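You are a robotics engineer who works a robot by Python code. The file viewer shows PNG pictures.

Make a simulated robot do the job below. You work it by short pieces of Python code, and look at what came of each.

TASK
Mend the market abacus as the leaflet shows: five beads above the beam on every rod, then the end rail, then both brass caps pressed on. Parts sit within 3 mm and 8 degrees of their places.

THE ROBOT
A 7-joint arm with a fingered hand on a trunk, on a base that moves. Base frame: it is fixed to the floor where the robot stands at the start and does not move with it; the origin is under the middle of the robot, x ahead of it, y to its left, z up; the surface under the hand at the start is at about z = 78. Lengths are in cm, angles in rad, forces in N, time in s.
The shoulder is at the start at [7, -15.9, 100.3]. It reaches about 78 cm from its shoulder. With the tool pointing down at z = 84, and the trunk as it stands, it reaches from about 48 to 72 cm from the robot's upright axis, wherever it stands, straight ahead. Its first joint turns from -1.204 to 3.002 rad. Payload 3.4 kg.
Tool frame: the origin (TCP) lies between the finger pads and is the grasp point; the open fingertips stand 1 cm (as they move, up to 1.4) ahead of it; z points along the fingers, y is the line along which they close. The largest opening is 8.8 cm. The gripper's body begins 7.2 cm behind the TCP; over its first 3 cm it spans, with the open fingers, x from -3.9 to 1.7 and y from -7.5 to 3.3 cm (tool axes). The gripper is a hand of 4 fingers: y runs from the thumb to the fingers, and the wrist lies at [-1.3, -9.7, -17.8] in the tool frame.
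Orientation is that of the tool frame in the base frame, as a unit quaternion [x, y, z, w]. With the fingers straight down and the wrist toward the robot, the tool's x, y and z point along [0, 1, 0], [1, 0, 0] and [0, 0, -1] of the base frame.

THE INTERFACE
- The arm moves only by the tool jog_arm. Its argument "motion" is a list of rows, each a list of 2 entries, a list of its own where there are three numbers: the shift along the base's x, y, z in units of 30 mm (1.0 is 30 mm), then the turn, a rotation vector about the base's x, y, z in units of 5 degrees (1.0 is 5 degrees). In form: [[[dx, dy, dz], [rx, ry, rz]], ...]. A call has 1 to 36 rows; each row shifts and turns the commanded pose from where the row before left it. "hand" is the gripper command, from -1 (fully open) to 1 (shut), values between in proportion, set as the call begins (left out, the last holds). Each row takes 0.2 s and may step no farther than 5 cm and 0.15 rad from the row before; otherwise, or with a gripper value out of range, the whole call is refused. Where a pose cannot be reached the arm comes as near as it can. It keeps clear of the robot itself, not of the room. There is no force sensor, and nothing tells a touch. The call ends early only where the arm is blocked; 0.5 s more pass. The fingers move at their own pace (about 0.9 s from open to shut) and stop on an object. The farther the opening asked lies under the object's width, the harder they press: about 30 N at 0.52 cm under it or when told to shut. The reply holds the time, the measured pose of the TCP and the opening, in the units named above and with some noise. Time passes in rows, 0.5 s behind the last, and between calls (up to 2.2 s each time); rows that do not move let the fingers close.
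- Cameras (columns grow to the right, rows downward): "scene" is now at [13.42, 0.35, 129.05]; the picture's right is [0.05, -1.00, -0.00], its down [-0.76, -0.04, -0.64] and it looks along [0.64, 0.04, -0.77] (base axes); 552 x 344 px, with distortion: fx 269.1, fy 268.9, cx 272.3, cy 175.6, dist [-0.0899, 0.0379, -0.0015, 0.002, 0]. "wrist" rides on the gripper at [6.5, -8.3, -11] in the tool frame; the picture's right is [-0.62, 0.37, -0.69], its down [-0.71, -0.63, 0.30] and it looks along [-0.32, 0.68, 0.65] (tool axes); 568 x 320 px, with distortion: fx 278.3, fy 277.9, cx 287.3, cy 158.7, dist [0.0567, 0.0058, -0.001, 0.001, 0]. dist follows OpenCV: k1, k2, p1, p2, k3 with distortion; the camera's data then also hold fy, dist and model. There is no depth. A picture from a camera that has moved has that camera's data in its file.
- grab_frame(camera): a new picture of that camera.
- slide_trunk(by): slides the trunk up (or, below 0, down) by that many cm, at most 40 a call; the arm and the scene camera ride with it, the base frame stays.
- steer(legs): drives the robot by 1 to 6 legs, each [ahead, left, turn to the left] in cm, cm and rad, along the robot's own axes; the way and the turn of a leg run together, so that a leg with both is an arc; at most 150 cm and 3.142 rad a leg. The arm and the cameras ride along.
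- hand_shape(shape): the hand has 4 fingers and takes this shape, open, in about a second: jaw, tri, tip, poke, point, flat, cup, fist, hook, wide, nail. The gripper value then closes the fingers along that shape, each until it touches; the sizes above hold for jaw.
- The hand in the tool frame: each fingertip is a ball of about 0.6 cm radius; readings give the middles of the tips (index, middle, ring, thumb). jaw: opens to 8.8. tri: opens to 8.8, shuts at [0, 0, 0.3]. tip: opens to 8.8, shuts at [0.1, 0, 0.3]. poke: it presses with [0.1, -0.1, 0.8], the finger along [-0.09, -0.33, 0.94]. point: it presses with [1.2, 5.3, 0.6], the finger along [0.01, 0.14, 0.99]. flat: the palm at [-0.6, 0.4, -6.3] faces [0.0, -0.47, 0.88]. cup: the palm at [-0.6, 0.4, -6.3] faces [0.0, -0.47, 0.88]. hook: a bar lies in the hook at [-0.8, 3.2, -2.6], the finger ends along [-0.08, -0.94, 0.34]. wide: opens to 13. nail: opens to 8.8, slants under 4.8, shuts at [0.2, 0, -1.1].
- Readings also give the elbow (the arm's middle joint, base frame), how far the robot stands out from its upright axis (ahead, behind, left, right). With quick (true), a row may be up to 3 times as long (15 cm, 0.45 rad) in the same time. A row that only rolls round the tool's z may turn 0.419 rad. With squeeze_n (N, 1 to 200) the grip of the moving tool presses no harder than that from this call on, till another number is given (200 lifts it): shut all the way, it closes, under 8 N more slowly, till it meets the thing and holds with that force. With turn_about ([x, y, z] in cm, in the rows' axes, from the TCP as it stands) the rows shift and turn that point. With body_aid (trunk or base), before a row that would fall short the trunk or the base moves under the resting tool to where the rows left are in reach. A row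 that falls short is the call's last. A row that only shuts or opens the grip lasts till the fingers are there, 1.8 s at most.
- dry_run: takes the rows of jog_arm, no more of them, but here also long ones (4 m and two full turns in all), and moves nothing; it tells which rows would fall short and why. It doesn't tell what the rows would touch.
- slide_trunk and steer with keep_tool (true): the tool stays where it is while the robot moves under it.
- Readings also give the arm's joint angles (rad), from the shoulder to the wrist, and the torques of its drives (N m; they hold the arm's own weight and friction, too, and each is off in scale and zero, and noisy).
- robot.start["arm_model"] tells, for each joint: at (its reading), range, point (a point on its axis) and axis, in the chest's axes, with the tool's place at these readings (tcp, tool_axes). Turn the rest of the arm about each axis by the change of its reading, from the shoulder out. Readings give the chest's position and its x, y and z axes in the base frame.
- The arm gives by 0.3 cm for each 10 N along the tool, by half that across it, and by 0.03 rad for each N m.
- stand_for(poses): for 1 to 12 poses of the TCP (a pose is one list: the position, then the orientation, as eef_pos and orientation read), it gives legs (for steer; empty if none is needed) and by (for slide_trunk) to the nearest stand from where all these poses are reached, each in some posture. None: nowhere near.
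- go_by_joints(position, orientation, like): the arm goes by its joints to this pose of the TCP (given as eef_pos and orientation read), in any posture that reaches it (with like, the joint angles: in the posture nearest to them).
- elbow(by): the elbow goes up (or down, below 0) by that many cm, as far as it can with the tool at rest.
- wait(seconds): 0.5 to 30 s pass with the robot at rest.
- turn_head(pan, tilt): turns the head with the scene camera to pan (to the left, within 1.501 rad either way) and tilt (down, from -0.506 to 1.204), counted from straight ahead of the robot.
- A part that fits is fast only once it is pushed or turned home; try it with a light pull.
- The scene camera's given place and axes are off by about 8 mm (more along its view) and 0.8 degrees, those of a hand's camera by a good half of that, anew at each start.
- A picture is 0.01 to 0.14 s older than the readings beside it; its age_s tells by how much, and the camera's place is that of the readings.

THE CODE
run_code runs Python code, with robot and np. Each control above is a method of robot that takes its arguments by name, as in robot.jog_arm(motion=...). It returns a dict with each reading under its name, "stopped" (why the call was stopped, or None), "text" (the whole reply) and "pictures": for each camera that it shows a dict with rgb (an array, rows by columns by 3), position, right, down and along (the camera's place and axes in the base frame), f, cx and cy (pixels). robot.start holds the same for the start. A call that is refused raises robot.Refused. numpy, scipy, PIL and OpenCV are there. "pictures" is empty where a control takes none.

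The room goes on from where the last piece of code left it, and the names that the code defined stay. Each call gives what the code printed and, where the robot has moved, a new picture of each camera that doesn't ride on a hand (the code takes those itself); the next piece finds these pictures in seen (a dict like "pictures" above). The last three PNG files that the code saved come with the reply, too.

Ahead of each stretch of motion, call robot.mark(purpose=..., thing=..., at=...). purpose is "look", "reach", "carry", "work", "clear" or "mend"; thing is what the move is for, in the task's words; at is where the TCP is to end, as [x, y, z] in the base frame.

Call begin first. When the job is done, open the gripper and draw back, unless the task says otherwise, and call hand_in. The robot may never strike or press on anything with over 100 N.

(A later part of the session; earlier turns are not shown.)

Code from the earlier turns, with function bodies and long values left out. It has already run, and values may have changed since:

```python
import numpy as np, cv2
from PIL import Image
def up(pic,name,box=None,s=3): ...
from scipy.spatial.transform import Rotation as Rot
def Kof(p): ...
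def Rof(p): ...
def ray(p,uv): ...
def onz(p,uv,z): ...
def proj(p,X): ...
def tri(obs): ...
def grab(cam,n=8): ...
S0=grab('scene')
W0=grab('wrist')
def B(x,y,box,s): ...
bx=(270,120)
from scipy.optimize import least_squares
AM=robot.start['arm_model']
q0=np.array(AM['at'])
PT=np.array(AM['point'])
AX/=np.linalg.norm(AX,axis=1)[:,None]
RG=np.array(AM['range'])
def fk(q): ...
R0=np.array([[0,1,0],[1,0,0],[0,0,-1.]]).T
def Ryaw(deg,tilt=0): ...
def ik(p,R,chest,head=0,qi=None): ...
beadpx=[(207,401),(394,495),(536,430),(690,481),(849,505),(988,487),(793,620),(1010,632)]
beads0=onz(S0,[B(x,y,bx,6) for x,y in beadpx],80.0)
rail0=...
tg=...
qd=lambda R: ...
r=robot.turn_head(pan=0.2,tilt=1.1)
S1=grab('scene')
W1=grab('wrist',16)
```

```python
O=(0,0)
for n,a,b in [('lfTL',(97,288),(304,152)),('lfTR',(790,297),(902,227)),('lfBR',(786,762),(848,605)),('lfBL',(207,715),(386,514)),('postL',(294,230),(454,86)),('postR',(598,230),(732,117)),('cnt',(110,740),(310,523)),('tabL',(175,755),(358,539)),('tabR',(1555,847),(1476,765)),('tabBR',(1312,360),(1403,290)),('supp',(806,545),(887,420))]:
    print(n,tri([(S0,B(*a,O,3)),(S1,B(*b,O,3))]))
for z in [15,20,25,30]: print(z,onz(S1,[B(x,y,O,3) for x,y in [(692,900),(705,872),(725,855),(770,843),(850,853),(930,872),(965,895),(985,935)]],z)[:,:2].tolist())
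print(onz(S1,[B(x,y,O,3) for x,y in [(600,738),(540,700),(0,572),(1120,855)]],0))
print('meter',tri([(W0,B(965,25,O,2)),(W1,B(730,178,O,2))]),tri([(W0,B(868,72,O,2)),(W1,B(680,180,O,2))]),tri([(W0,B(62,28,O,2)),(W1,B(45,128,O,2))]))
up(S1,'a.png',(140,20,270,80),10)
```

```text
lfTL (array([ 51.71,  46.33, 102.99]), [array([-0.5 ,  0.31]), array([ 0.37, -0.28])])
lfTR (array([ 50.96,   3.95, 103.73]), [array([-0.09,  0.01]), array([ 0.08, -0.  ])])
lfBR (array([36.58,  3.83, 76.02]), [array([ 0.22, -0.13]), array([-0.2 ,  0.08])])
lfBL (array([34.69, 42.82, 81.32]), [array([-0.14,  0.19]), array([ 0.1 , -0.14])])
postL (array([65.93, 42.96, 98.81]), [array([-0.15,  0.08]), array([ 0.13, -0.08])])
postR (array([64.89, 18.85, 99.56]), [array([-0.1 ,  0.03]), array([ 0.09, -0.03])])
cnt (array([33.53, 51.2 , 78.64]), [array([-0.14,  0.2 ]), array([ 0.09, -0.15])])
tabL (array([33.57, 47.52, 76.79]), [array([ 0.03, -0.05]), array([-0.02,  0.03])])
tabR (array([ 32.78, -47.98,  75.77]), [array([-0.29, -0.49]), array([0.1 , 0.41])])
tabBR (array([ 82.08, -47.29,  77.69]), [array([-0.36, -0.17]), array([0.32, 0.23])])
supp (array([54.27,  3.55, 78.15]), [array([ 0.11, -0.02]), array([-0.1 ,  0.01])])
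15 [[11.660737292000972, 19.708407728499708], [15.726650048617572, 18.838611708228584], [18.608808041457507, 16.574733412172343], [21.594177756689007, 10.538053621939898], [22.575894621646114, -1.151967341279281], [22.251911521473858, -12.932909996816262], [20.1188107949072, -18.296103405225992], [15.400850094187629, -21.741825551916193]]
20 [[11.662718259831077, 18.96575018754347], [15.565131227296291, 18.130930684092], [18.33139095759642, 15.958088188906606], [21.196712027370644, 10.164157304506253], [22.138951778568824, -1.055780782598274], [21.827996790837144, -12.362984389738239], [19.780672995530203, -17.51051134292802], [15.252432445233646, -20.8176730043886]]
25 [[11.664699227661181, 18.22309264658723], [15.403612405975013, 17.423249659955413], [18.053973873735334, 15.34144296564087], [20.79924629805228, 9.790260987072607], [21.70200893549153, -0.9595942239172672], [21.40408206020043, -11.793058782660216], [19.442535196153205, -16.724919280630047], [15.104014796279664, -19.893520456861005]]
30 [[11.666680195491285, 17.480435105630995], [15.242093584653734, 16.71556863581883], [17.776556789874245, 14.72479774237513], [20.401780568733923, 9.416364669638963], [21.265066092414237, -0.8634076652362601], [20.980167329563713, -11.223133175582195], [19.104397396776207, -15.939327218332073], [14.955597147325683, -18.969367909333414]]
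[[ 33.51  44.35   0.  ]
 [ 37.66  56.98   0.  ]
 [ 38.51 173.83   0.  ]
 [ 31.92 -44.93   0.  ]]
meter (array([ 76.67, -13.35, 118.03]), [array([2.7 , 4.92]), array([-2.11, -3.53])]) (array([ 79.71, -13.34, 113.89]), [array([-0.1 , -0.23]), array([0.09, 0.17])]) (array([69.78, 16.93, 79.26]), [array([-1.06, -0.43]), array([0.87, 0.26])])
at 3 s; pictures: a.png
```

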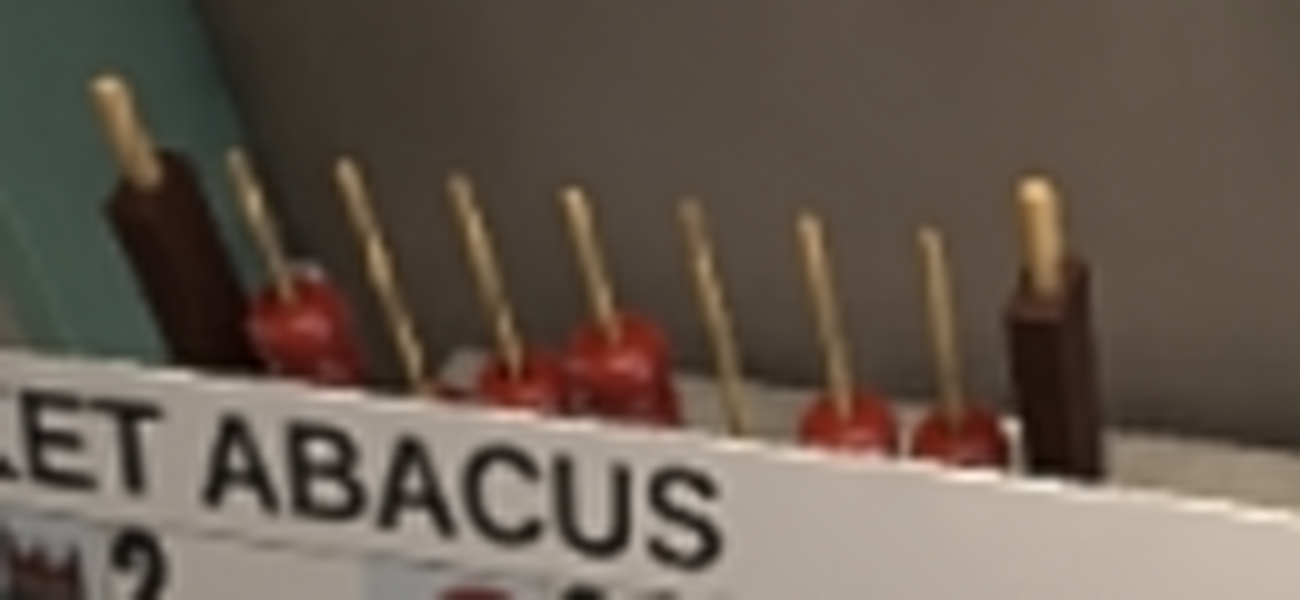

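```python
tg=[((66.5,43.5,98),15),((66.5,40,103),0),((66,31,97),0),((66,22,97),0),((52,-4.6,79.5),35),((43,-33,79.5),0),((60,-24,80.5),-22),((49,-34,79.5),0)]
for ch,h in [((2.5,14,112),30),((2.5,18,112),30),((2,12,112),40),((2,16,112),40),((2,12,112),50),((3.5,20,112),20)]:
    print(ch,h)
    for p,y in tg:
        q,e,pts=ik(p,Ryaw(y),np.array(ch),h,qi=np.array([2.2,.3,0,1.5,-.4,0,.2]));print('  ',p,y,round(e,2),q,pts[3],pts[5])
```

```text
(2.5, 14, 112) 30
   (66.5, 43.5, 98) 15 0.0 [ 2.07 -0.21  0.    0.82 -0.3  -0.68  0.66] [ 35.42  21.62 122.62] [ 57.46  39.78 115.78]
   (66.5, 40, 103) 0 0.0 [ 2.2  -0.25 -0.08  0.89 -0.28 -0.82  0.87] [ 33.62  21.39 125.65] [ 56.8   38.75 120.78]
   (66, 31, 97) 0 0.0 [ 2.32 -0.23 -0.19  1.39 -0.19 -0.42  0.79] [ 32.46  19.76 128.72] [ 56.3   29.75 114.78]
   (66, 22, 97) 0 0.0 [ 2.44 -0.09 -0.25  1.63 -0.17 -0.25  0.61] [ 32.89  15.37 131.67] [ 56.31  20.75 114.78]
   (52, -4.6, 79.5) 35 0.0 [ 2.39  0.68 -0.74  2.02 -1.28  0.69  0.31] [ 39.49  -5.   125.5 ] [ 44.78 -11.18  97.28]
   (43, -33, 79.5) 0 0.0 [ 2.    1.03 -1.2   1.59 -1.2   1.2   0.84] [ 38.99 -12.46 116.13] [ 33.3  -34.25  97.28]
   (60, -24, 80.5) -22 0.0 [ 2.62  1.01 -0.83  1.56 -0.57  0.14  0.26] [ 35.96 -13.51 122.48] [ 50.55 -21.53  98.28]
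   (49, -34, 79.5) 0 0.0 [ 1.98  1.04 -1.12  1.39 -1.27  1.07  1.02] [ 39.11 -12.4  115.72] [ 39.3  -35.25  97.28]
(2.5, 18, 112) 30
   (66.5, 43.5, 98) 15 0.0 [ 2.19 -0.17 -0.01  1.07 -0.28 -0.54  0.62] [ 34.9   23.89 125.83] [ 57.46  39.78 115.78]
   (66.5, 40, 103) 0 0.0 [ 2.31 -0.22 -0.1   1.11 -0.25 -0.7   0.83] [ 32.67  23.86 128.42] [ 56.8   38.75 120.78]
   (66, 31, 97) 0 0.0 [ 2.38 -0.17 -0.21  1.51 -0.17 -0.34  0.71] [ 32.52  22.01 130.18] [ 56.31  29.75 114.78]
   (66, 22, 97) 0 0.0 [ 2.49 -0.01 -0.28  1.7  -0.19 -0.2   0.53] [ 33.3   16.87 132.62] [ 56.31  20.75 114.78]
   (52, -4.6, 79.5) 35 0.0 [ 2.31  0.68 -0.83  1.93 -1.37  0.83  0.42] [ 40.23  -0.71 124.34] [ 44.78 -11.18  97.28]
   (43, -33, 79.5) 0 0.0 [ 1.86  1.13 -1.16  1.39 -1.21  1.24  0.96] [ 37.84 -10.34 113.72] [ 33.3  -34.25  97.28]
   (60, -24, 80.5) -22 0.0 [ 2.86  1.15 -0.95  1.42 -0.58  0.02  0.08] [ 33.3  -13.04 120.49] [ 50.55 -21.53  98.28]
   (49, -34, 79.5) 0 0.0 [ 1.82  1.15 -1.06  1.16 -1.29  1.12  1.14] [ 37.76 -10.49 113.  ] [ 39.3  -35.25  97.28]
(2, 12, 112) 40
   (66.5, 43.5, 98) 15 0.0 [ 2.12 -0.08 -0.09  0.94 -0.29 -0.62  0.68] [ 35.58  22.1  124.22] [ 57.46  39.78 115.78]
   (66.5, 40, 103) 0 0.0 [ 2.24 -0.13 -0.19  1.   -0.27 -0.77  0.89] [ 33.61  21.86 127.03] [ 56.8   38.75 120.78]
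   (66, 31, 97) 0 0.0 [ 2.34 -0.12 -0.31  1.46 -0.17 -0.39  0.78] [ 32.64  20.41 129.46] [ 56.3   29.75 114.78]
   (66, 22, 97) 0 0.0 [ 2.47  0.01 -0.39  1.69 -0.16 -0.22  0.6 ] [ 33.22  15.91 132.28] [ 56.31  20.75 114.78]
   (52, -4.6, 79.5) 35 0.0 [ 2.36  0.72 -0.93  2.04 -1.23  0.85  0.34] [ 41.85  -1.42 124.83] [ 44.78 -11.18  97.28]
   (43, -33, 79.5) 0 0.0 [ 1.8   1.17 -1.2   1.58 -1.08  1.35  0.89] [ 41.19 -10.72 112.99] [ 33.3  -34.25  97.28]
   (60, -24, 80.5) -22 0.0 [ 2.82  1.05 -1.17  1.59 -0.81  0.2   0.55] [ 37.52 -12.11 122.87] [ 50.54 -21.53  98.28]
   (49, -34, 79.5) 0 0.0 [ 1.83  1.17 -1.17  1.39 -1.14  1.21  1.05] [ 41.22 -10.65 113.21] [ 39.3  -35.25  97.28]
(2, 16, 112) 40
   (66.5, 43.5, 98) 15 0.0 [ 2.23 -0.05 -0.13  1.16 -0.27 -0.5   0.63] [ 35.09  24.4  126.99] [ 57.46  39.78 115.78]
   (66.5, 40, 103) 0 0.0 [ 2.34 -0.11 -0.23  1.2  -0.24 -0.66  0.83] [ 32.72  24.34 129.45] [ 56.8   38.75 120.78]
   (66, 31, 97) 0 0.0 [ 2.4  -0.07 -0.34  1.58 -0.15 -0.31  0.7 ] [ 32.77  22.62 130.84] [ 56.31  29.75 114.78]
   (66, 22, 97) 0 0.0 [ 2.52  0.08 -0.43  1.76 -0.18 -0.17  0.52] [ 33.68  17.34 133.2 ] [ 56.31  20.75 114.78]
   (52, -4.6, 79.5) 35 0.0 [ 2.29  0.75 -1.01  1.96 -1.31  0.96  0.43] [ 42.49   2.21 123.32] [ 44.78 -11.18  97.28]
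   (43, -33, 79.5) 0 0.0 [ 1.65  1.28 -1.12  1.38 -1.09  1.36  0.99] [ 39.46  -9.15 111.23] [ 33.3  -34.25  97.28]
   (60, -24, 80.5) -22 0.0 [ 2.3   0.99 -1.1   1.45 -1.22  0.49  1.28] [ 41.61  -3.75 119.88] [ 50.54 -21.53  98.28]
   (49, -34, 79.5) 0 0.0 [ 1.65  1.29 -1.06  1.16 -1.16  1.22  1.16] [ 39.3   -9.34 111.11] [ 39.3  -35.25  97.28]
(2, 12, 112) 50
   (66.5, 43.5, 98) 15 0.0 [ 2.23  0.05 -0.23  1.17 -0.26 -0.5   0.66] [ 35.44  23.94 127.04] [ 57.46  39.78 115.78]
   (66.5, 40, 103) 0 0.0 [ 2.34 -0.02 -0.34  1.21 -0.24 -0.67  0.86] [ 33.09  23.77 129.49] [ 56.8   38.75 120.78]
   (66, 31, 97) 0 0.0 [ 2.4  -0.   -0.47  1.59 -0.13 -0.31  0.72] [ 32.91  22.32 130.9 ] [ 56.31  29.75 114.78]
   (66, 22, 97) 0 0.0 [ 2.54  0.13 -0.56  1.79 -0.15 -0.16  0.54] [ 33.86  17.23 133.39] [ 56.31  20.75 114.78]
   (52, -4.6, 79.5) 35 0.0 [ 2.26  0.8  -1.12  2.02 -1.21  1.07  0.42] [ 44.57   4.17 122.32] [ 44.78 -11.18  97.28]
   (43, -33, 79.5) 0 0.0 [ 1.48  1.4  -1.01  1.46 -1.02  1.43  0.97] [ 41.35  -9.22 110.36] [ 33.3  -34.25  97.28]
   (60, -24, 80.5) -22 0.0 [ 2.26  1.03 -1.26  1.54 -1.08  0.62  1.29] [ 44.32  -1.69 119.03] [ 50.54 -21.53  98.28]
   (49, -34, 79.5) 0 0.0 [ 1.51  1.4  -1.01  1.27 -1.06  1.3   1.13] [ 41.47  -9.06 110.39] [ 39.3  -35.25  97.28]
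(3.5, 20, 112) 20
   (66.5, 43.5, 98) 15 0.0 [ 2.17 -0.3   0.09  0.99 -0.28 -0.58  0.6 ] [ 34.67  23.6  124.79] [ 57.46  39.78 115.78]
   (66.5, 40, 103) 0 0.0 [ 2.3  -0.34  0.01  1.03 -0.25 -0.73  0.81] [ 32.56  23.6  127.51] [ 56.8   38.75 120.78]
   (66, 31, 97) 0 0.0 [ 2.38 -0.28 -0.08  1.45 -0.19 -0.37  0.71] [ 32.3   21.59 129.61] [ 56.31  29.75 114.78]
   (66, 22, 97) 0 0.0 [ 2.47 -0.1  -0.14  1.65 -0.2  -0.22  0.54] [ 32.97  16.51 132.11] [ 56.31  20.75 114.78]
   (52, -4.6, 79.5) 35 0.0 [ 2.28  0.61 -0.65  1.91 -1.43  0.73  0.43] [ 38.38  -2.71 124.67] [ 44.78 -11.18  97.28]
   (43, -33, 79.5) 0 0.0 [ 1.97  1.   -1.08  1.38 -1.34  1.11  0.94] [ 35.63 -11.65 115.9 ] [ 33.3  -34.25  97.28]
   (60, -24, 80.5) -22 0.0 [ 2.48  1.07 -0.54  1.39 -0.54  0.    0.06] [ 32.89 -12.97 120.14] [ 50.55 -21.53  98.28]
   (49, -34, 79.5) 0 0.0 [ 1.86  1.01 -0.95  1.15 -1.41  1.03  1.15] [ 36.04 -11.48 114.21] [ 39.3  -35.25  97.28]
at 3 s; pictures: none, as the robot has not moved
```

```python
robot.mark(purpose='reach',thing='stand for the tray of beads and the abacus',at=[50.3,39.3,119.8])
r=robot.steer(legs=[[1.5,14,0],[0,0,0.66]]);print(r['text'])
r=robot.turn_head(pan=-0.8,tilt=0.82);print(r['text'])
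S2=grab('scene');W2=grab('wrist',16);W2['r']=r
print({k:v for k,v in S2.items() if k[:3]!='rgb'})
up(S2,'a.png',None,3);up(W2,'b.png',None,3)
```

```text
time: 6.3
eef_pos: [50.6, 38.1, 119.75]
orientation: [0.449, 0.894, 0.0, -0.001]
width: 8.75
shape: jaw
fingertips: [[0.48, 4.92, 0.21], [-0.91, 4.98, 0.26], [-2.29, 4.99, 0.0], [0.02, -4.96, 0.1]]
joint angles: [2.913, 0.134, 0.291, 1.524, -0.426, -0.824, 0.389]
joint torques: [8.39, 0.61, 1.2, -4.72, 0.05, 0.46, -0.04]
elbow: [25.52, 8.4, 139.02]
trunk travel left (down, up): [-74.5, 9.5]
robot x, y, heading: [1.44, 13.65, 0.64]
stands out: [60.4, 25.1, 26.0, 26.5]
chest position: [1.6, 13.84, 112.19]
chest axes: [[0.802, 0.5974, -0.0003], [-0.5974, 0.802, 0.001], [0.0008, -0.0006, 1.0]]
head pan, tilt: [0.201, 1.1]
time: 8.0
eef_pos: [50.62, 38.1, 119.74]
orientation: [0.449, 0.894, 0.0, -0.001]
width: 8.75
shape: jaw
fingertips: [[0.48, 4.92, 0.21], [-0.91, 4.98, 0.26], [-2.29, 4.99, 0.0], [0.02, -4.96, 0.1]]
joint angles: [2.913, 0.134, 0.291, 1.524, -0.426, -0.824, 0.389]
joint torques: [8.1, 0.14, 1.2, -4.58, 0.03, 0.42, 0.0]
elbow: [25.52, 8.4, 139.02]
trunk travel left (down, up): [-74.5, 9.5]
robot x, y, heading: [1.44, 13.66, 0.64]
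stands out: [60.4, 25.1, 26.0, 26.5]
chest position: [1.6, 13.86, 112.19]
chest axes: [[0.8023, 0.597, -0.0004], [-0.597, 0.8023, 0.0009], [0.0008, -0.0004, 1.0]]
head pan, tilt: [-0.799, 0.822]
{'position': array([ 14.16,  15.42, 141.51]), 'right': array([-0.16, -0.99, -0.  ]), 'down': array([-0.72,  0.12, -0.68]), 'along': array([ 0.67, -0.11, -0.73]), 'f': 269.1, 'cx': 272.3, 'cy': 175.6, 'fy': 268.9, 'dist': array([-0.09,  0.04, -0.  ,  0.  ,  0.  ]), 'model': 'radial', 'age_s': 0.042, 'sd': np.float64(0.7030542418585607), 'psd': array([0., 0., 0.])}
at 8 s; pictures: scene, a.png, b.png
```

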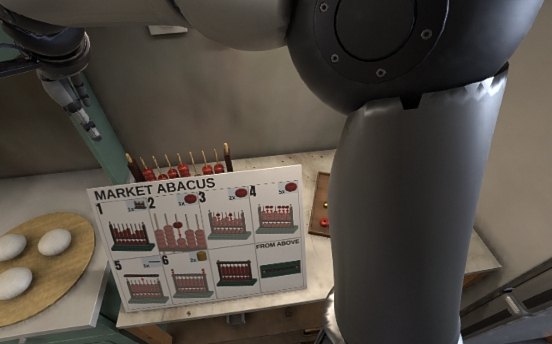

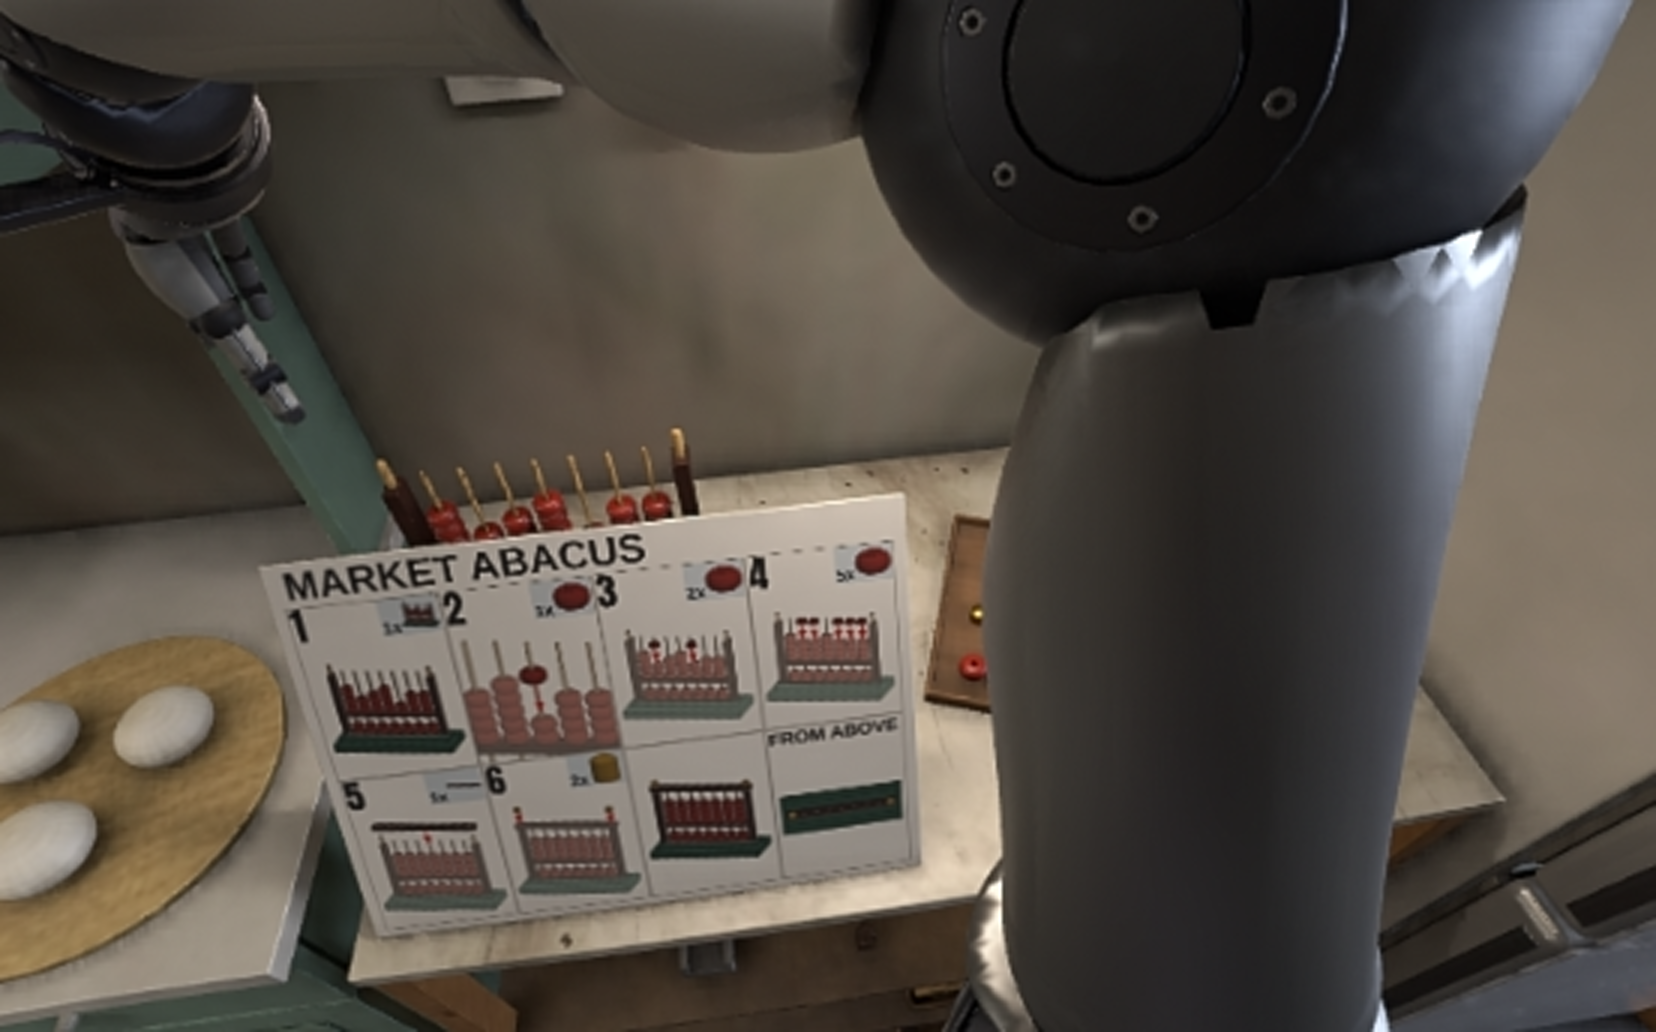

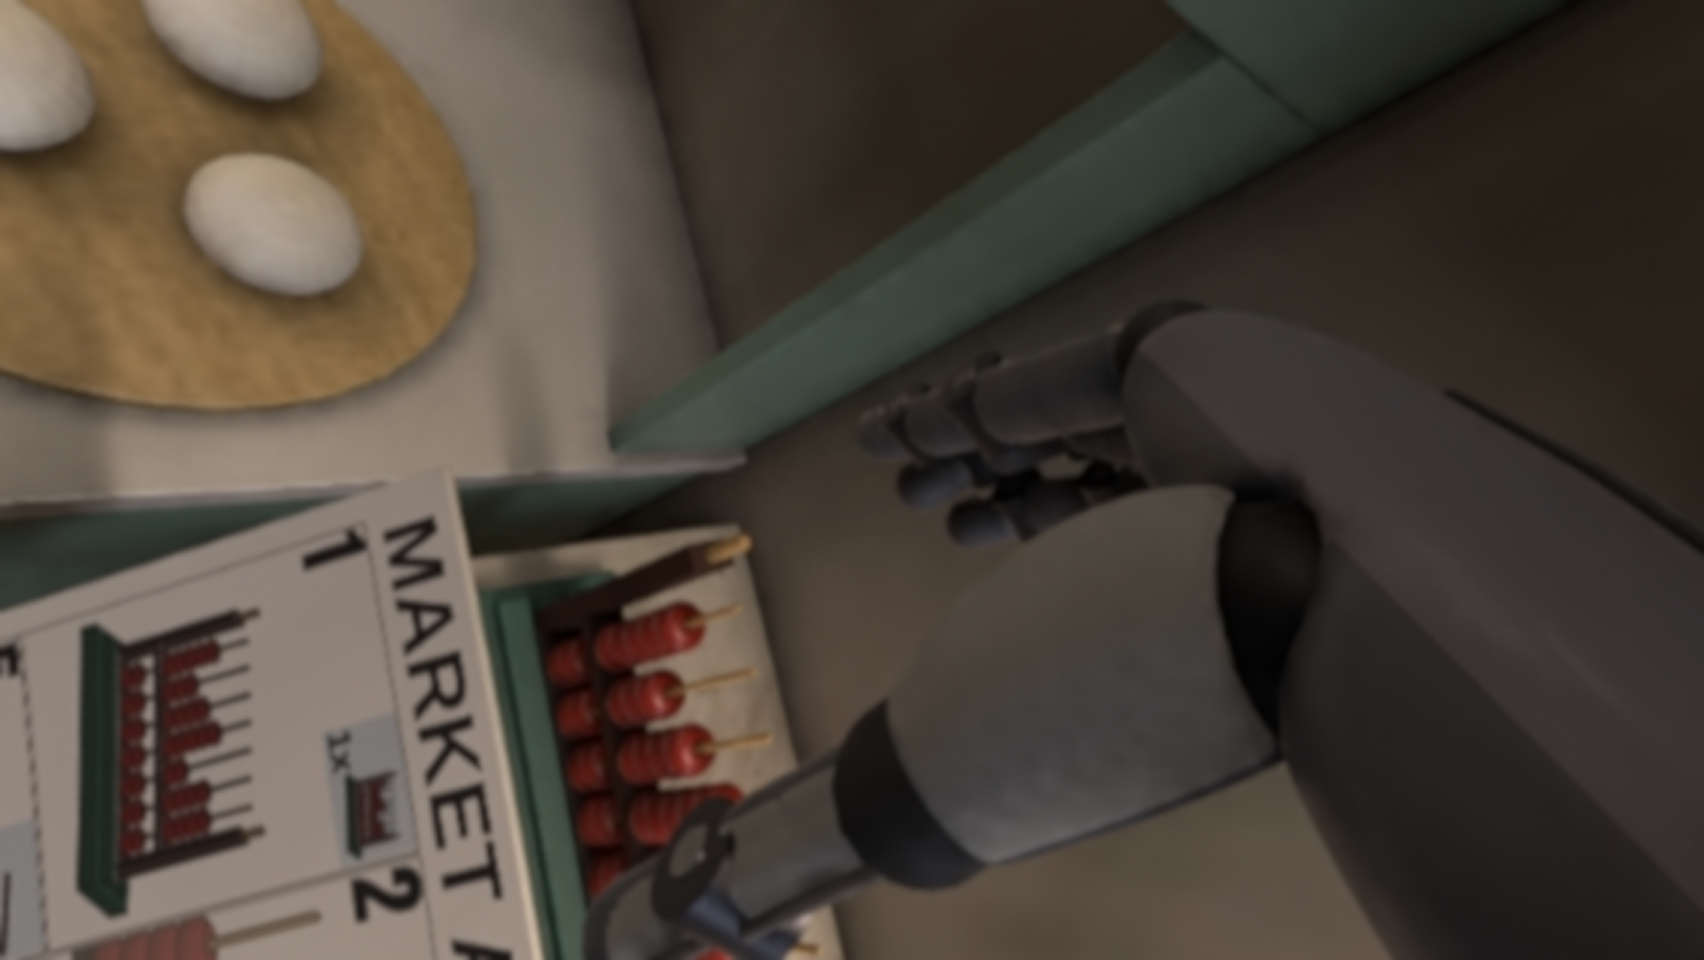

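```python
from scipy.interpolate import CubicSpline, PchipInterpolator
def Rq(r): return Rot.from_quat(r['orientation']).as_matrix()
def yaw_of(R): return np.degrees(np.arctan2(R[1,1],R[0,1]))
CMD={'p':np.array(r['eef_pos']),'R':Rq(r)}
LAST={'r':r}
def gv(w): return float(np.clip(1-2*w/8.8,-1,1))
def plan(wps,v=3.6,w=0.11,nmin=1,rad=4.0):
    # wps: list of (pos,R); corners are rounded, speed eased at both ends
    P=[CMD['p']]+[np.array(a,float) for a,b in wps];Rs=[CMD['R']]+[b for a,b in wps]
    rv=[Rot.from_matrix(b@CMD['R'].T).as_rotvec() for b in Rs]
    Z=np.c_[np.array(P),np.array(rv)*(v/w)]
    pts=[Z[0]]
    for i in range(1,len(Z)-1):
        a=Z[i-1]-Z[i];b=Z[i+1]-Z[i];la=np.linalg.norm(a);lb=np.linalg.norm(b)
        A=Z[i]+a/la*min(rad,la*.5);Bb=Z[i]+b/lb*min(rad,lb*.5)
        for t in np.linspace(0,1,12): pts.append((1-t)**2*A+2*t*(1-t)*Z[i]+t*t*Bb)
    pts.append(Z[-1]);pts=np.array(pts)
    d=np.diff(pts,axis=0);s=np.r_[0,np.cumsum(np.maximum(np.linalg.norm(d[:,:3],axis=1),np.linalg.norm(d[:,3:],axis=1))+1e-9)]
    n=nmin
    while True:
        k=np.arange(n);wt=np.minimum(1,np.minimum((k+1)/2.5,(n-k)/3.0));st=wt/wt.sum()*s[-1]
        if st.max()<=v: break
        n+=1
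    ss=np.cumsum(st);Zs=np.array([np.interp(ss,s,pts[:,j]) for j in range(6)]).T
    rows=[];p=CMD['p'];R=CMD['R']
    for z in Zs:
        Rn=Rot.from_rotvec(z[3:]*(w/v)).as_matrix()@CMD['R']
        rows.append([((z[:3]-p)/3).tolist(),(np.degrees(Rot.from_matrix(Rn@R.T).as_rotvec())/5).tolist()]);p=z[:3];R=Rn
    return rows,p,R
def show(r):
    R=Rq(r);print('t',r['time'],'stop',r['stopped'],'pos',r['eef_pos'],'err',np.array(r['eef_pos'])-CMD['p'],'rot err',np.degrees(Rot.from_matrix(R@CMD['R'].T).as_rotvec()),'w',r['width'],'\n   q',r['joint angles'],'elb',r['elbow'],'chz',r['chest position'][2],'\n   tq',r['joint torques'],'tips',r['fingertips'])
def go(wps,hand=None,v=3.6,w=0.11,nmin=1,rad=4.0,quiet=False,**kw):
    rows,p,R=plan(wps,v,w,nmin,rad)
    assert len(rows)<=36,len(rows)
    if hand is not None: kw['hand']=hand
    r=robot.jog_arm(motion=rows,**kw);CMD['p']=p;CMD['R']=R;LAST['r']=r
    if not quiet: show(r)
    if r['stopped']: print(r['text'])
    return r
def dry(wps,**kw):
    rows,p,R=plan(wps,**kw);return len(rows),robot.dry_run(motion=rows)['text']
VIEWS={'W2':W2}
def look(name,n=16):
    p=grab('wrist',n);p['r']=LAST['r'];p['cmd']=(CMD['p'].copy(),CMD['R'].copy());VIEWS[name]=p;return p
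print(yaw_of(CMD['R']),r['orientation'])
print(dry([((59,22,110),Ryaw(15))]))
print(dry([((59,22,110),Ryaw(15)),((57,-4,106),Ryaw(35)),((52,-4.6,90),Ryaw(45)),((52,-4.6,79.5),Ryaw(45))]))
print(dry([((59,22,110),Ryaw(15)),((57,-4,106),Ryaw(35)),((48,-11.6,90),Ryaw(68)),((48,-11.6,79.5),Ryaw(68))]))
robot.mark(purpose='reach',thing='first bead',at=[59,22,110])
r=robot.hand_shape(shape='tri');print(r['text'])
r=go([((59,22,110),Ryaw(15))],hand=gv(4.4))
W3=look('W3');up(W3,'a.png',None,3)
```

```text
36.66504157845878 [0.449, 0.894, 0.0, -0.001]
(8, 'every row is in reach\nfingertips at the last pose, as now bent (base frame): [[63.6, 23.9, 109.9], [64.0, 22.5, 109.8], [64.4, 21.2, 110.1], [54.1, 20.8, 110.0]]')
(23, 'every row is in reach\nfingertips at the last pose, as now bent (base frame): [[55.1, -0.7, 79.4], [56.2, -1.6, 79.3], [57.2, -2.6, 79.6], [48.5, -8.0, 79.5]]')
(24, 'every row is in reach\nfingertips at the last pose, as now bent (base frame): [[49.3, -6.8, 79.4], [50.7, -7.2, 79.3], [52.0, -7.7, 79.6], [46.1, -16.1, 79.5]]')
time: 8.9
eef_pos: [50.61, 38.1, 119.75]
orientation: [0.449, 0.894, 0.0, -0.001]
width: 8.62
shape: tri
fingertips: [[0.72, 4.92, 0.11], [-0.75, 4.97, 0.29], [-2.12, -0.65, -4.09], [0.02, -4.96, 0.1]]
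joint angles: [2.913, 0.134, 0.291, 1.525, -0.426, -0.824, 0.389]
joint torques: [8.15, 0.25, 1.18, -4.82, 0.03, 0.41, -0.01]
elbow: [25.52, 8.4, 139.02]
trunk travel left (down, up): [-74.5, 9.5]
robot x, y, heading: [1.44, 13.66, 0.64]
stands out: [60.4, 25.1, 26.0, 26.5]
chest position: [1.6, 13.86, 112.19]
chest axes: [[0.8023, 0.597, -0.0004], [-0.597, 0.8023, 0.0009], [0.0008, -0.0004, 1.0]]
head pan, tilt: [-0.799, 0.822]
t 11.8 stop None pos [59.09, 22.14, 110.1] err [0.09 0.14 0.1 ] rot err [0.23 0.11 0.11] w 4.31 
   q [2.964, 0.641, 0.171, 1.84, -1.223, -0.831, 0.956] elb [31.78, -3.61, 134.18] chz 112.29 
   tq [7.62, -5.54, 3.98, -4.09, 0.0, 0.2, -0.04] tips [[0.75, 2.84, 0.29], [-0.72, 2.78, 0.29], [-2.09, -0.64, -4.62], [0.03, -2.88, 0.18]]
at 12 s; pictures: scene, a.png
```

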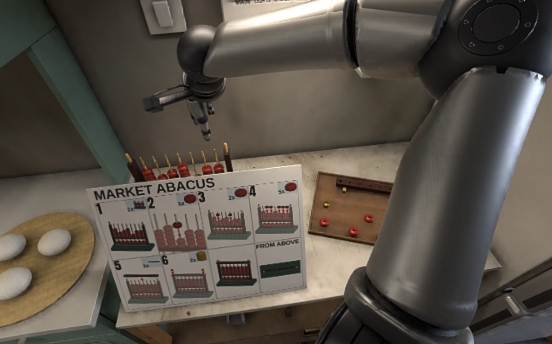

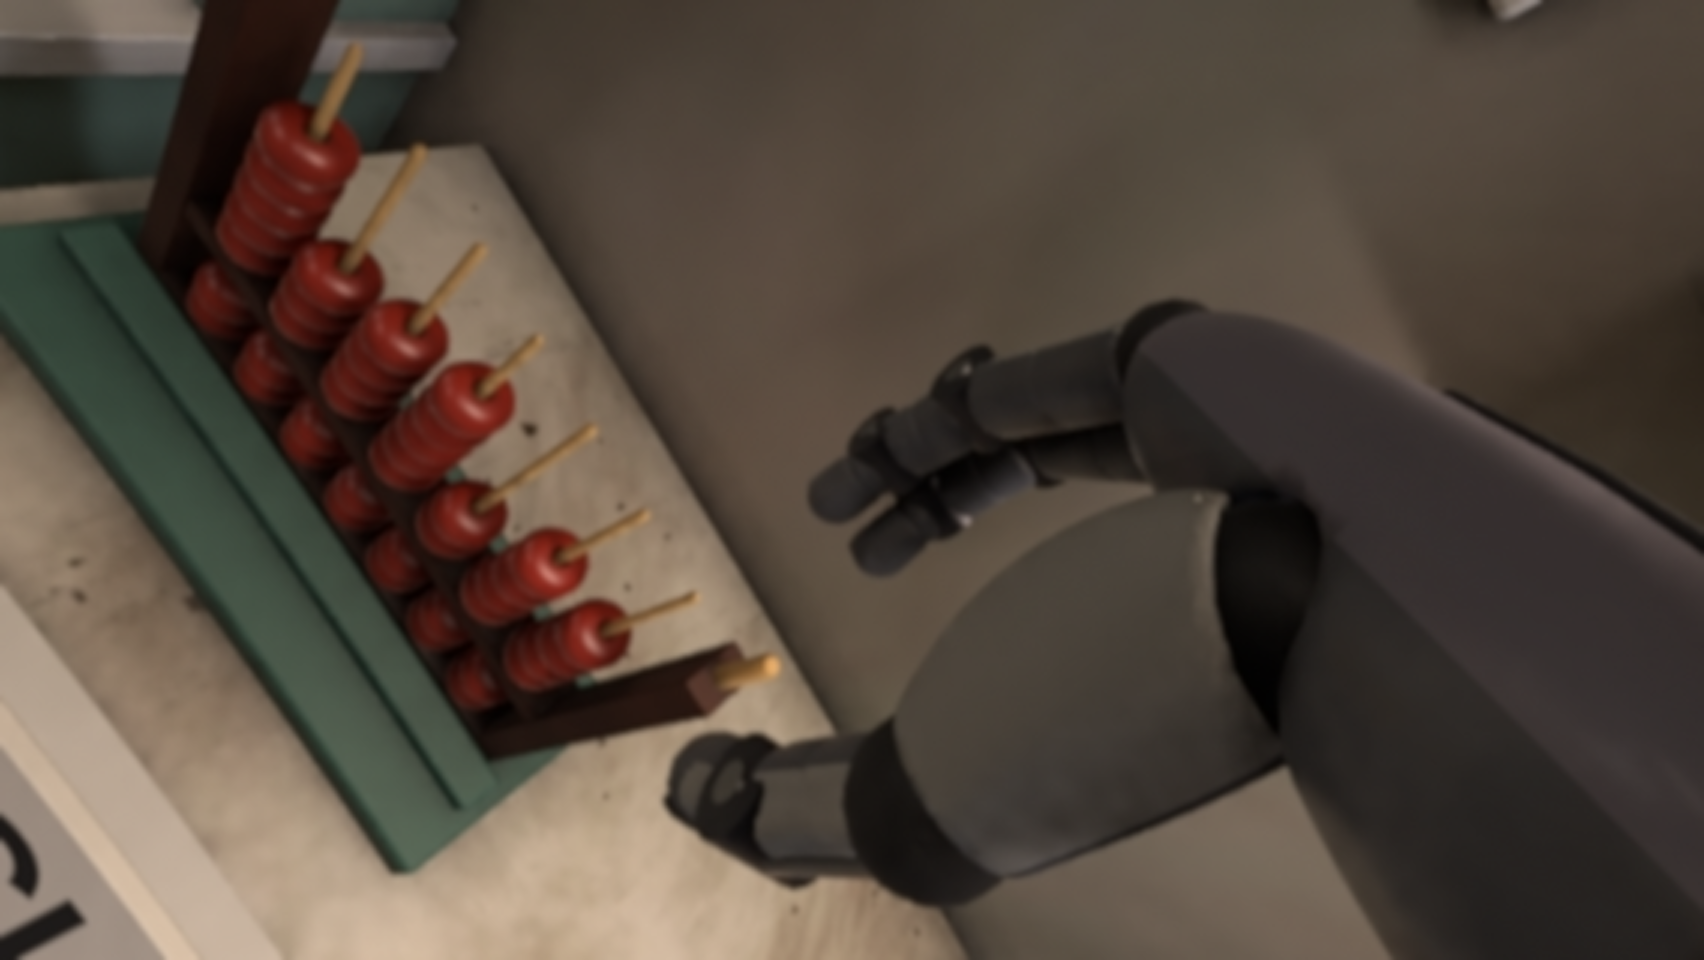

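```python
W3b=look('W3b');print(W3['position'],W3b['position'],W3['psd'],W3b['psd'],np.abs(W3['rgbf']-W3b['rgbf']).mean())
for k in ['position','right','down','along']: print(k,np.round(W3[k],4).tolist(),np.round(W3b[k],4).tolist())
def ortho(p,z,xr,yr,s=25):
    xs=np.arange(xr[1],xr[0],-1/s);ys=np.arange(yr[1],yr[0],-1/s)
    X,Y=np.meshgrid(xs,ys,indexing='ij');uv=proj(p,np.c_[X.ravel(),Y.ravel(),np.full(X.size,z)]).reshape(*X.shape,2).astype(np.float32)
    im=cv2.remap(p['rgb'],uv[...,0],uv[...,1],cv2.INTER_CUBIC).copy()
    for x in range(int(np.ceil(xr[0]/5))*5,int(xr[1])+1,5):
        i=int((xr[1]-x)*s);cv2.line(im,(0,i),(15,i),(0,255,255));cv2.putText(im,str(x),(18,i+4),0,.5,(0,255,255))
        for y in range(int(np.ceil(yr[0]/5))*5,int(yr[1])+1,5):
            j=int((yr[1]-y)*s);cv2.drawMarker(im,(j,i),(0,255,255),0,7)
    for y in range(int(np.ceil(yr[0]/5))*5,int(yr[1])+1,5):
        j=int((yr[1]-y)*s);cv2.putText(im,str(y),(j-10,14),0,.5,(0,255,255))
    return im
Image.fromarray(ortho(S0,79.2,(33,75),(-48,8))).save('a.png')
S3=grab('scene');up(S3,'b.png',(110,20,330,200),6)
```

```text
[ 49.31  26.42 121.15] [ 49.31  26.42 121.15] [0. 0. 0.] [0. 0. 0.] 1.6567372496698944
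position [49.31, 26.42, 121.15] [49.31, 26.42, 121.15]
right [0.5207, -0.505, 0.6884] [0.5207, -0.505, 0.6884]
down [-0.4206, -0.8534, -0.3079] [-0.4206, -0.8534, -0.3079]
along [0.7429, -0.1293, -0.6567] [0.7429, -0.1293, -0.6567]
at 12 s; pictures: a.png, b.png
```

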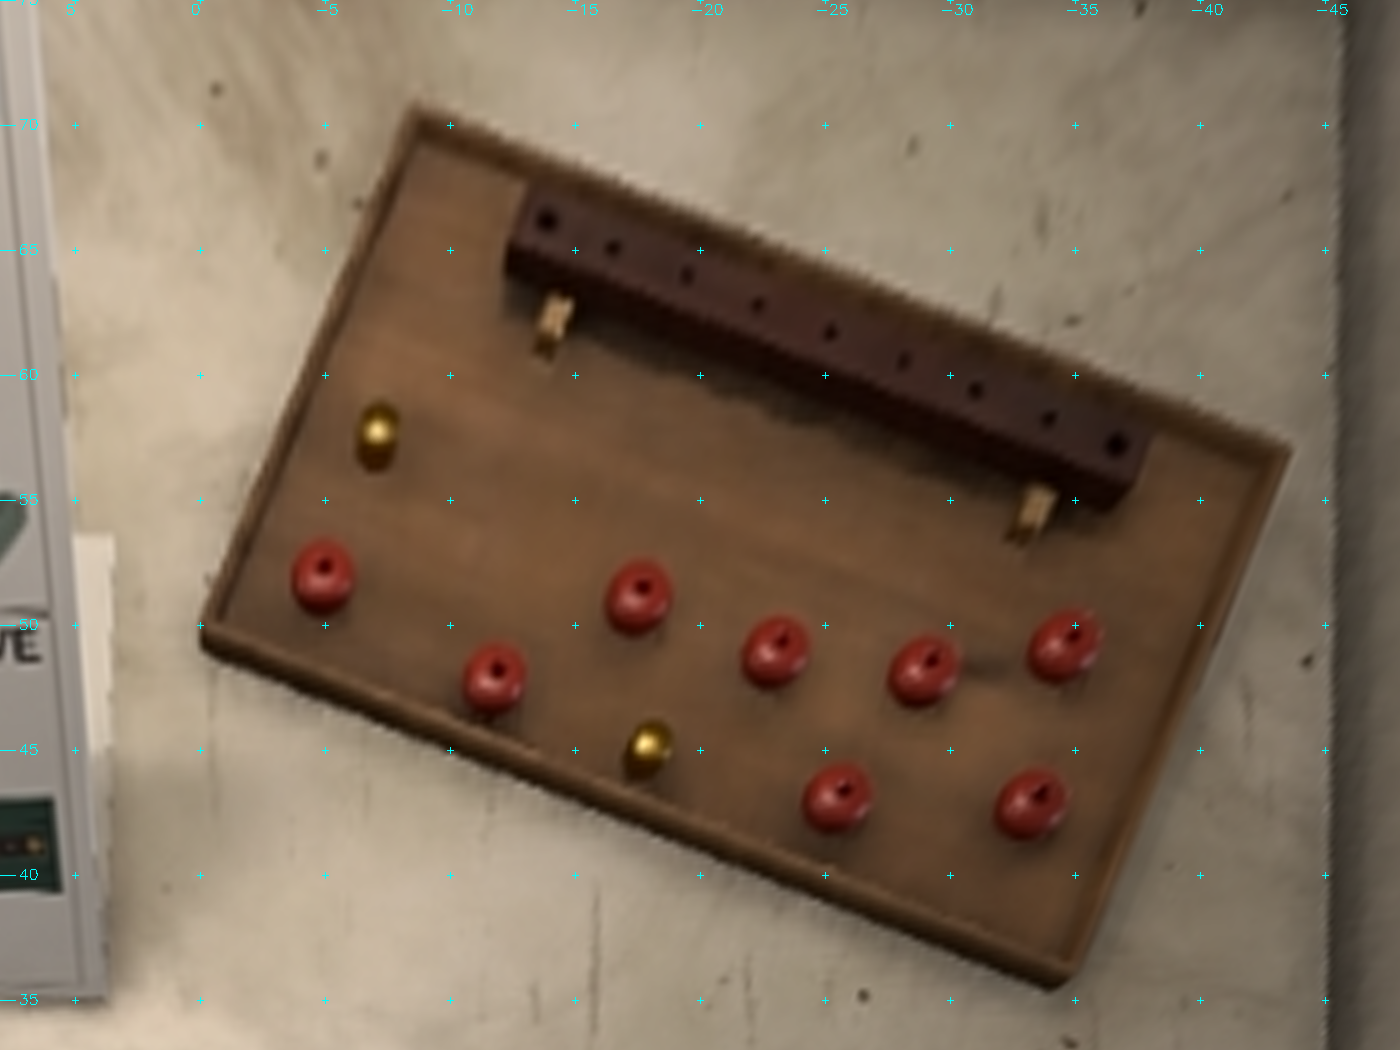

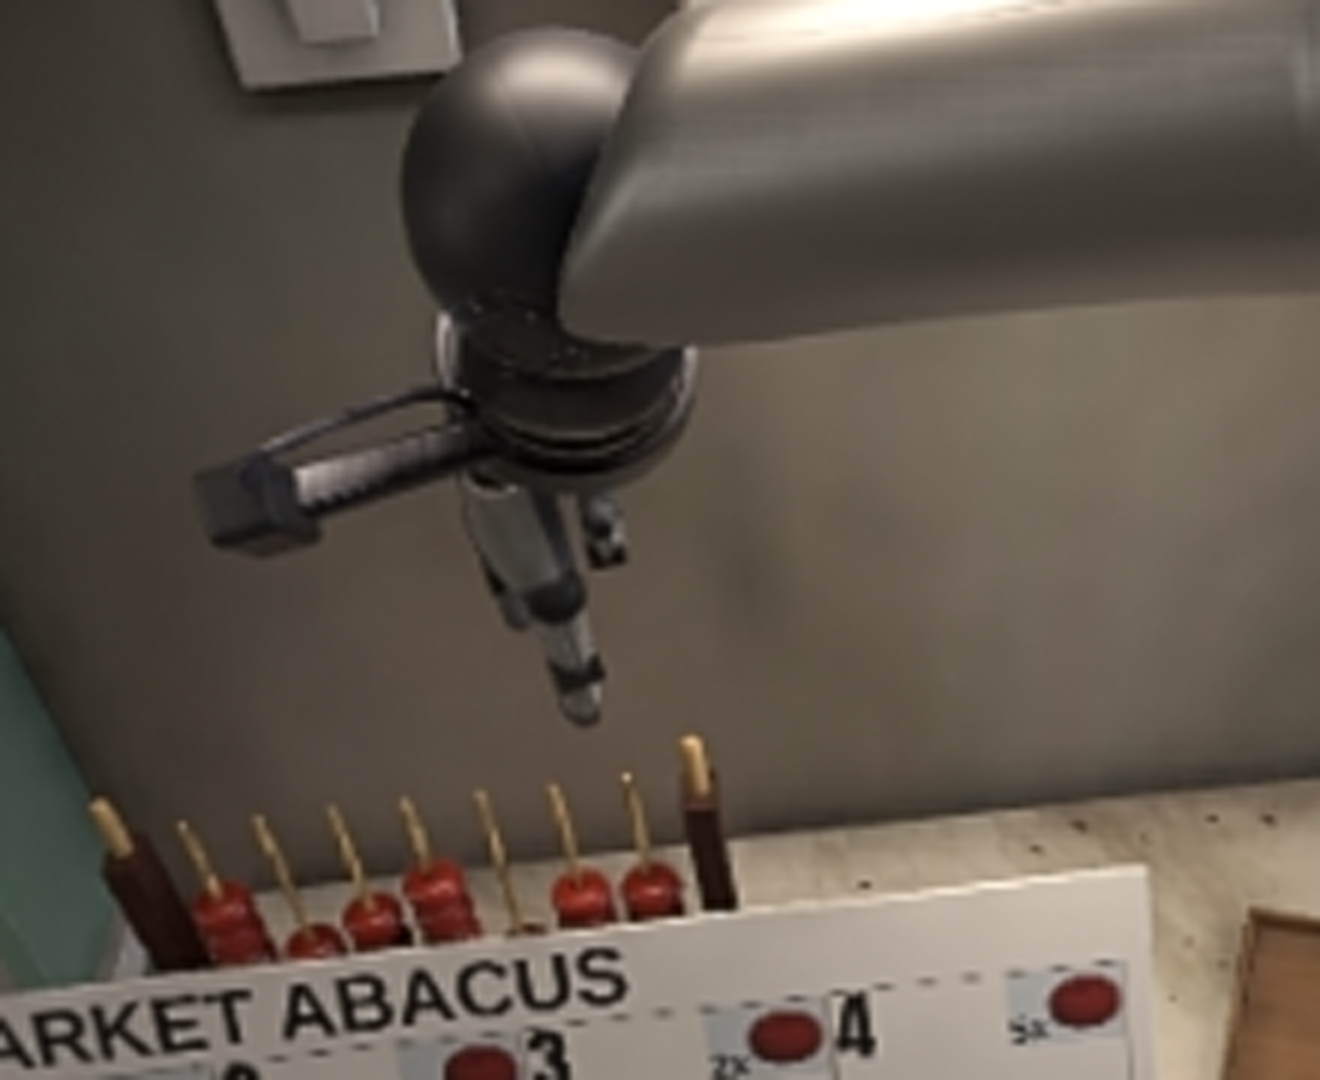

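```python
robot.mark(purpose='reach',thing='first bead',at=[51,-17,92])
r=go([((56,-8,108),Ryaw(8)),((51,-17,92),Ryaw(0))],rad=8)
W4=look('W4');up(W4,'a.png',None,3)
```

```text
t 16.2 stop None pos [50.73, -17.01, 92.2] err [-0.27 -0.01  0.2 ] rot err [ 0.16 -0.    0.08] w 4.31 
   q [2.354, 2.56, 1.384, 2.079, -2.1, -1.454, 0.077] elb [14.92, -18.09, 96.61] chz 112.3 
   tq [-1.66, -7.06, 4.2, 2.26, 0.07, 0.4, 0.04] tips [[0.75, 2.84, 0.29], [-0.72, 2.78, 0.29], [-2.09, -0.64, -4.62], [0.03, -2.88, 0.18]]
at 16 s; pictures: scene, a.png
```

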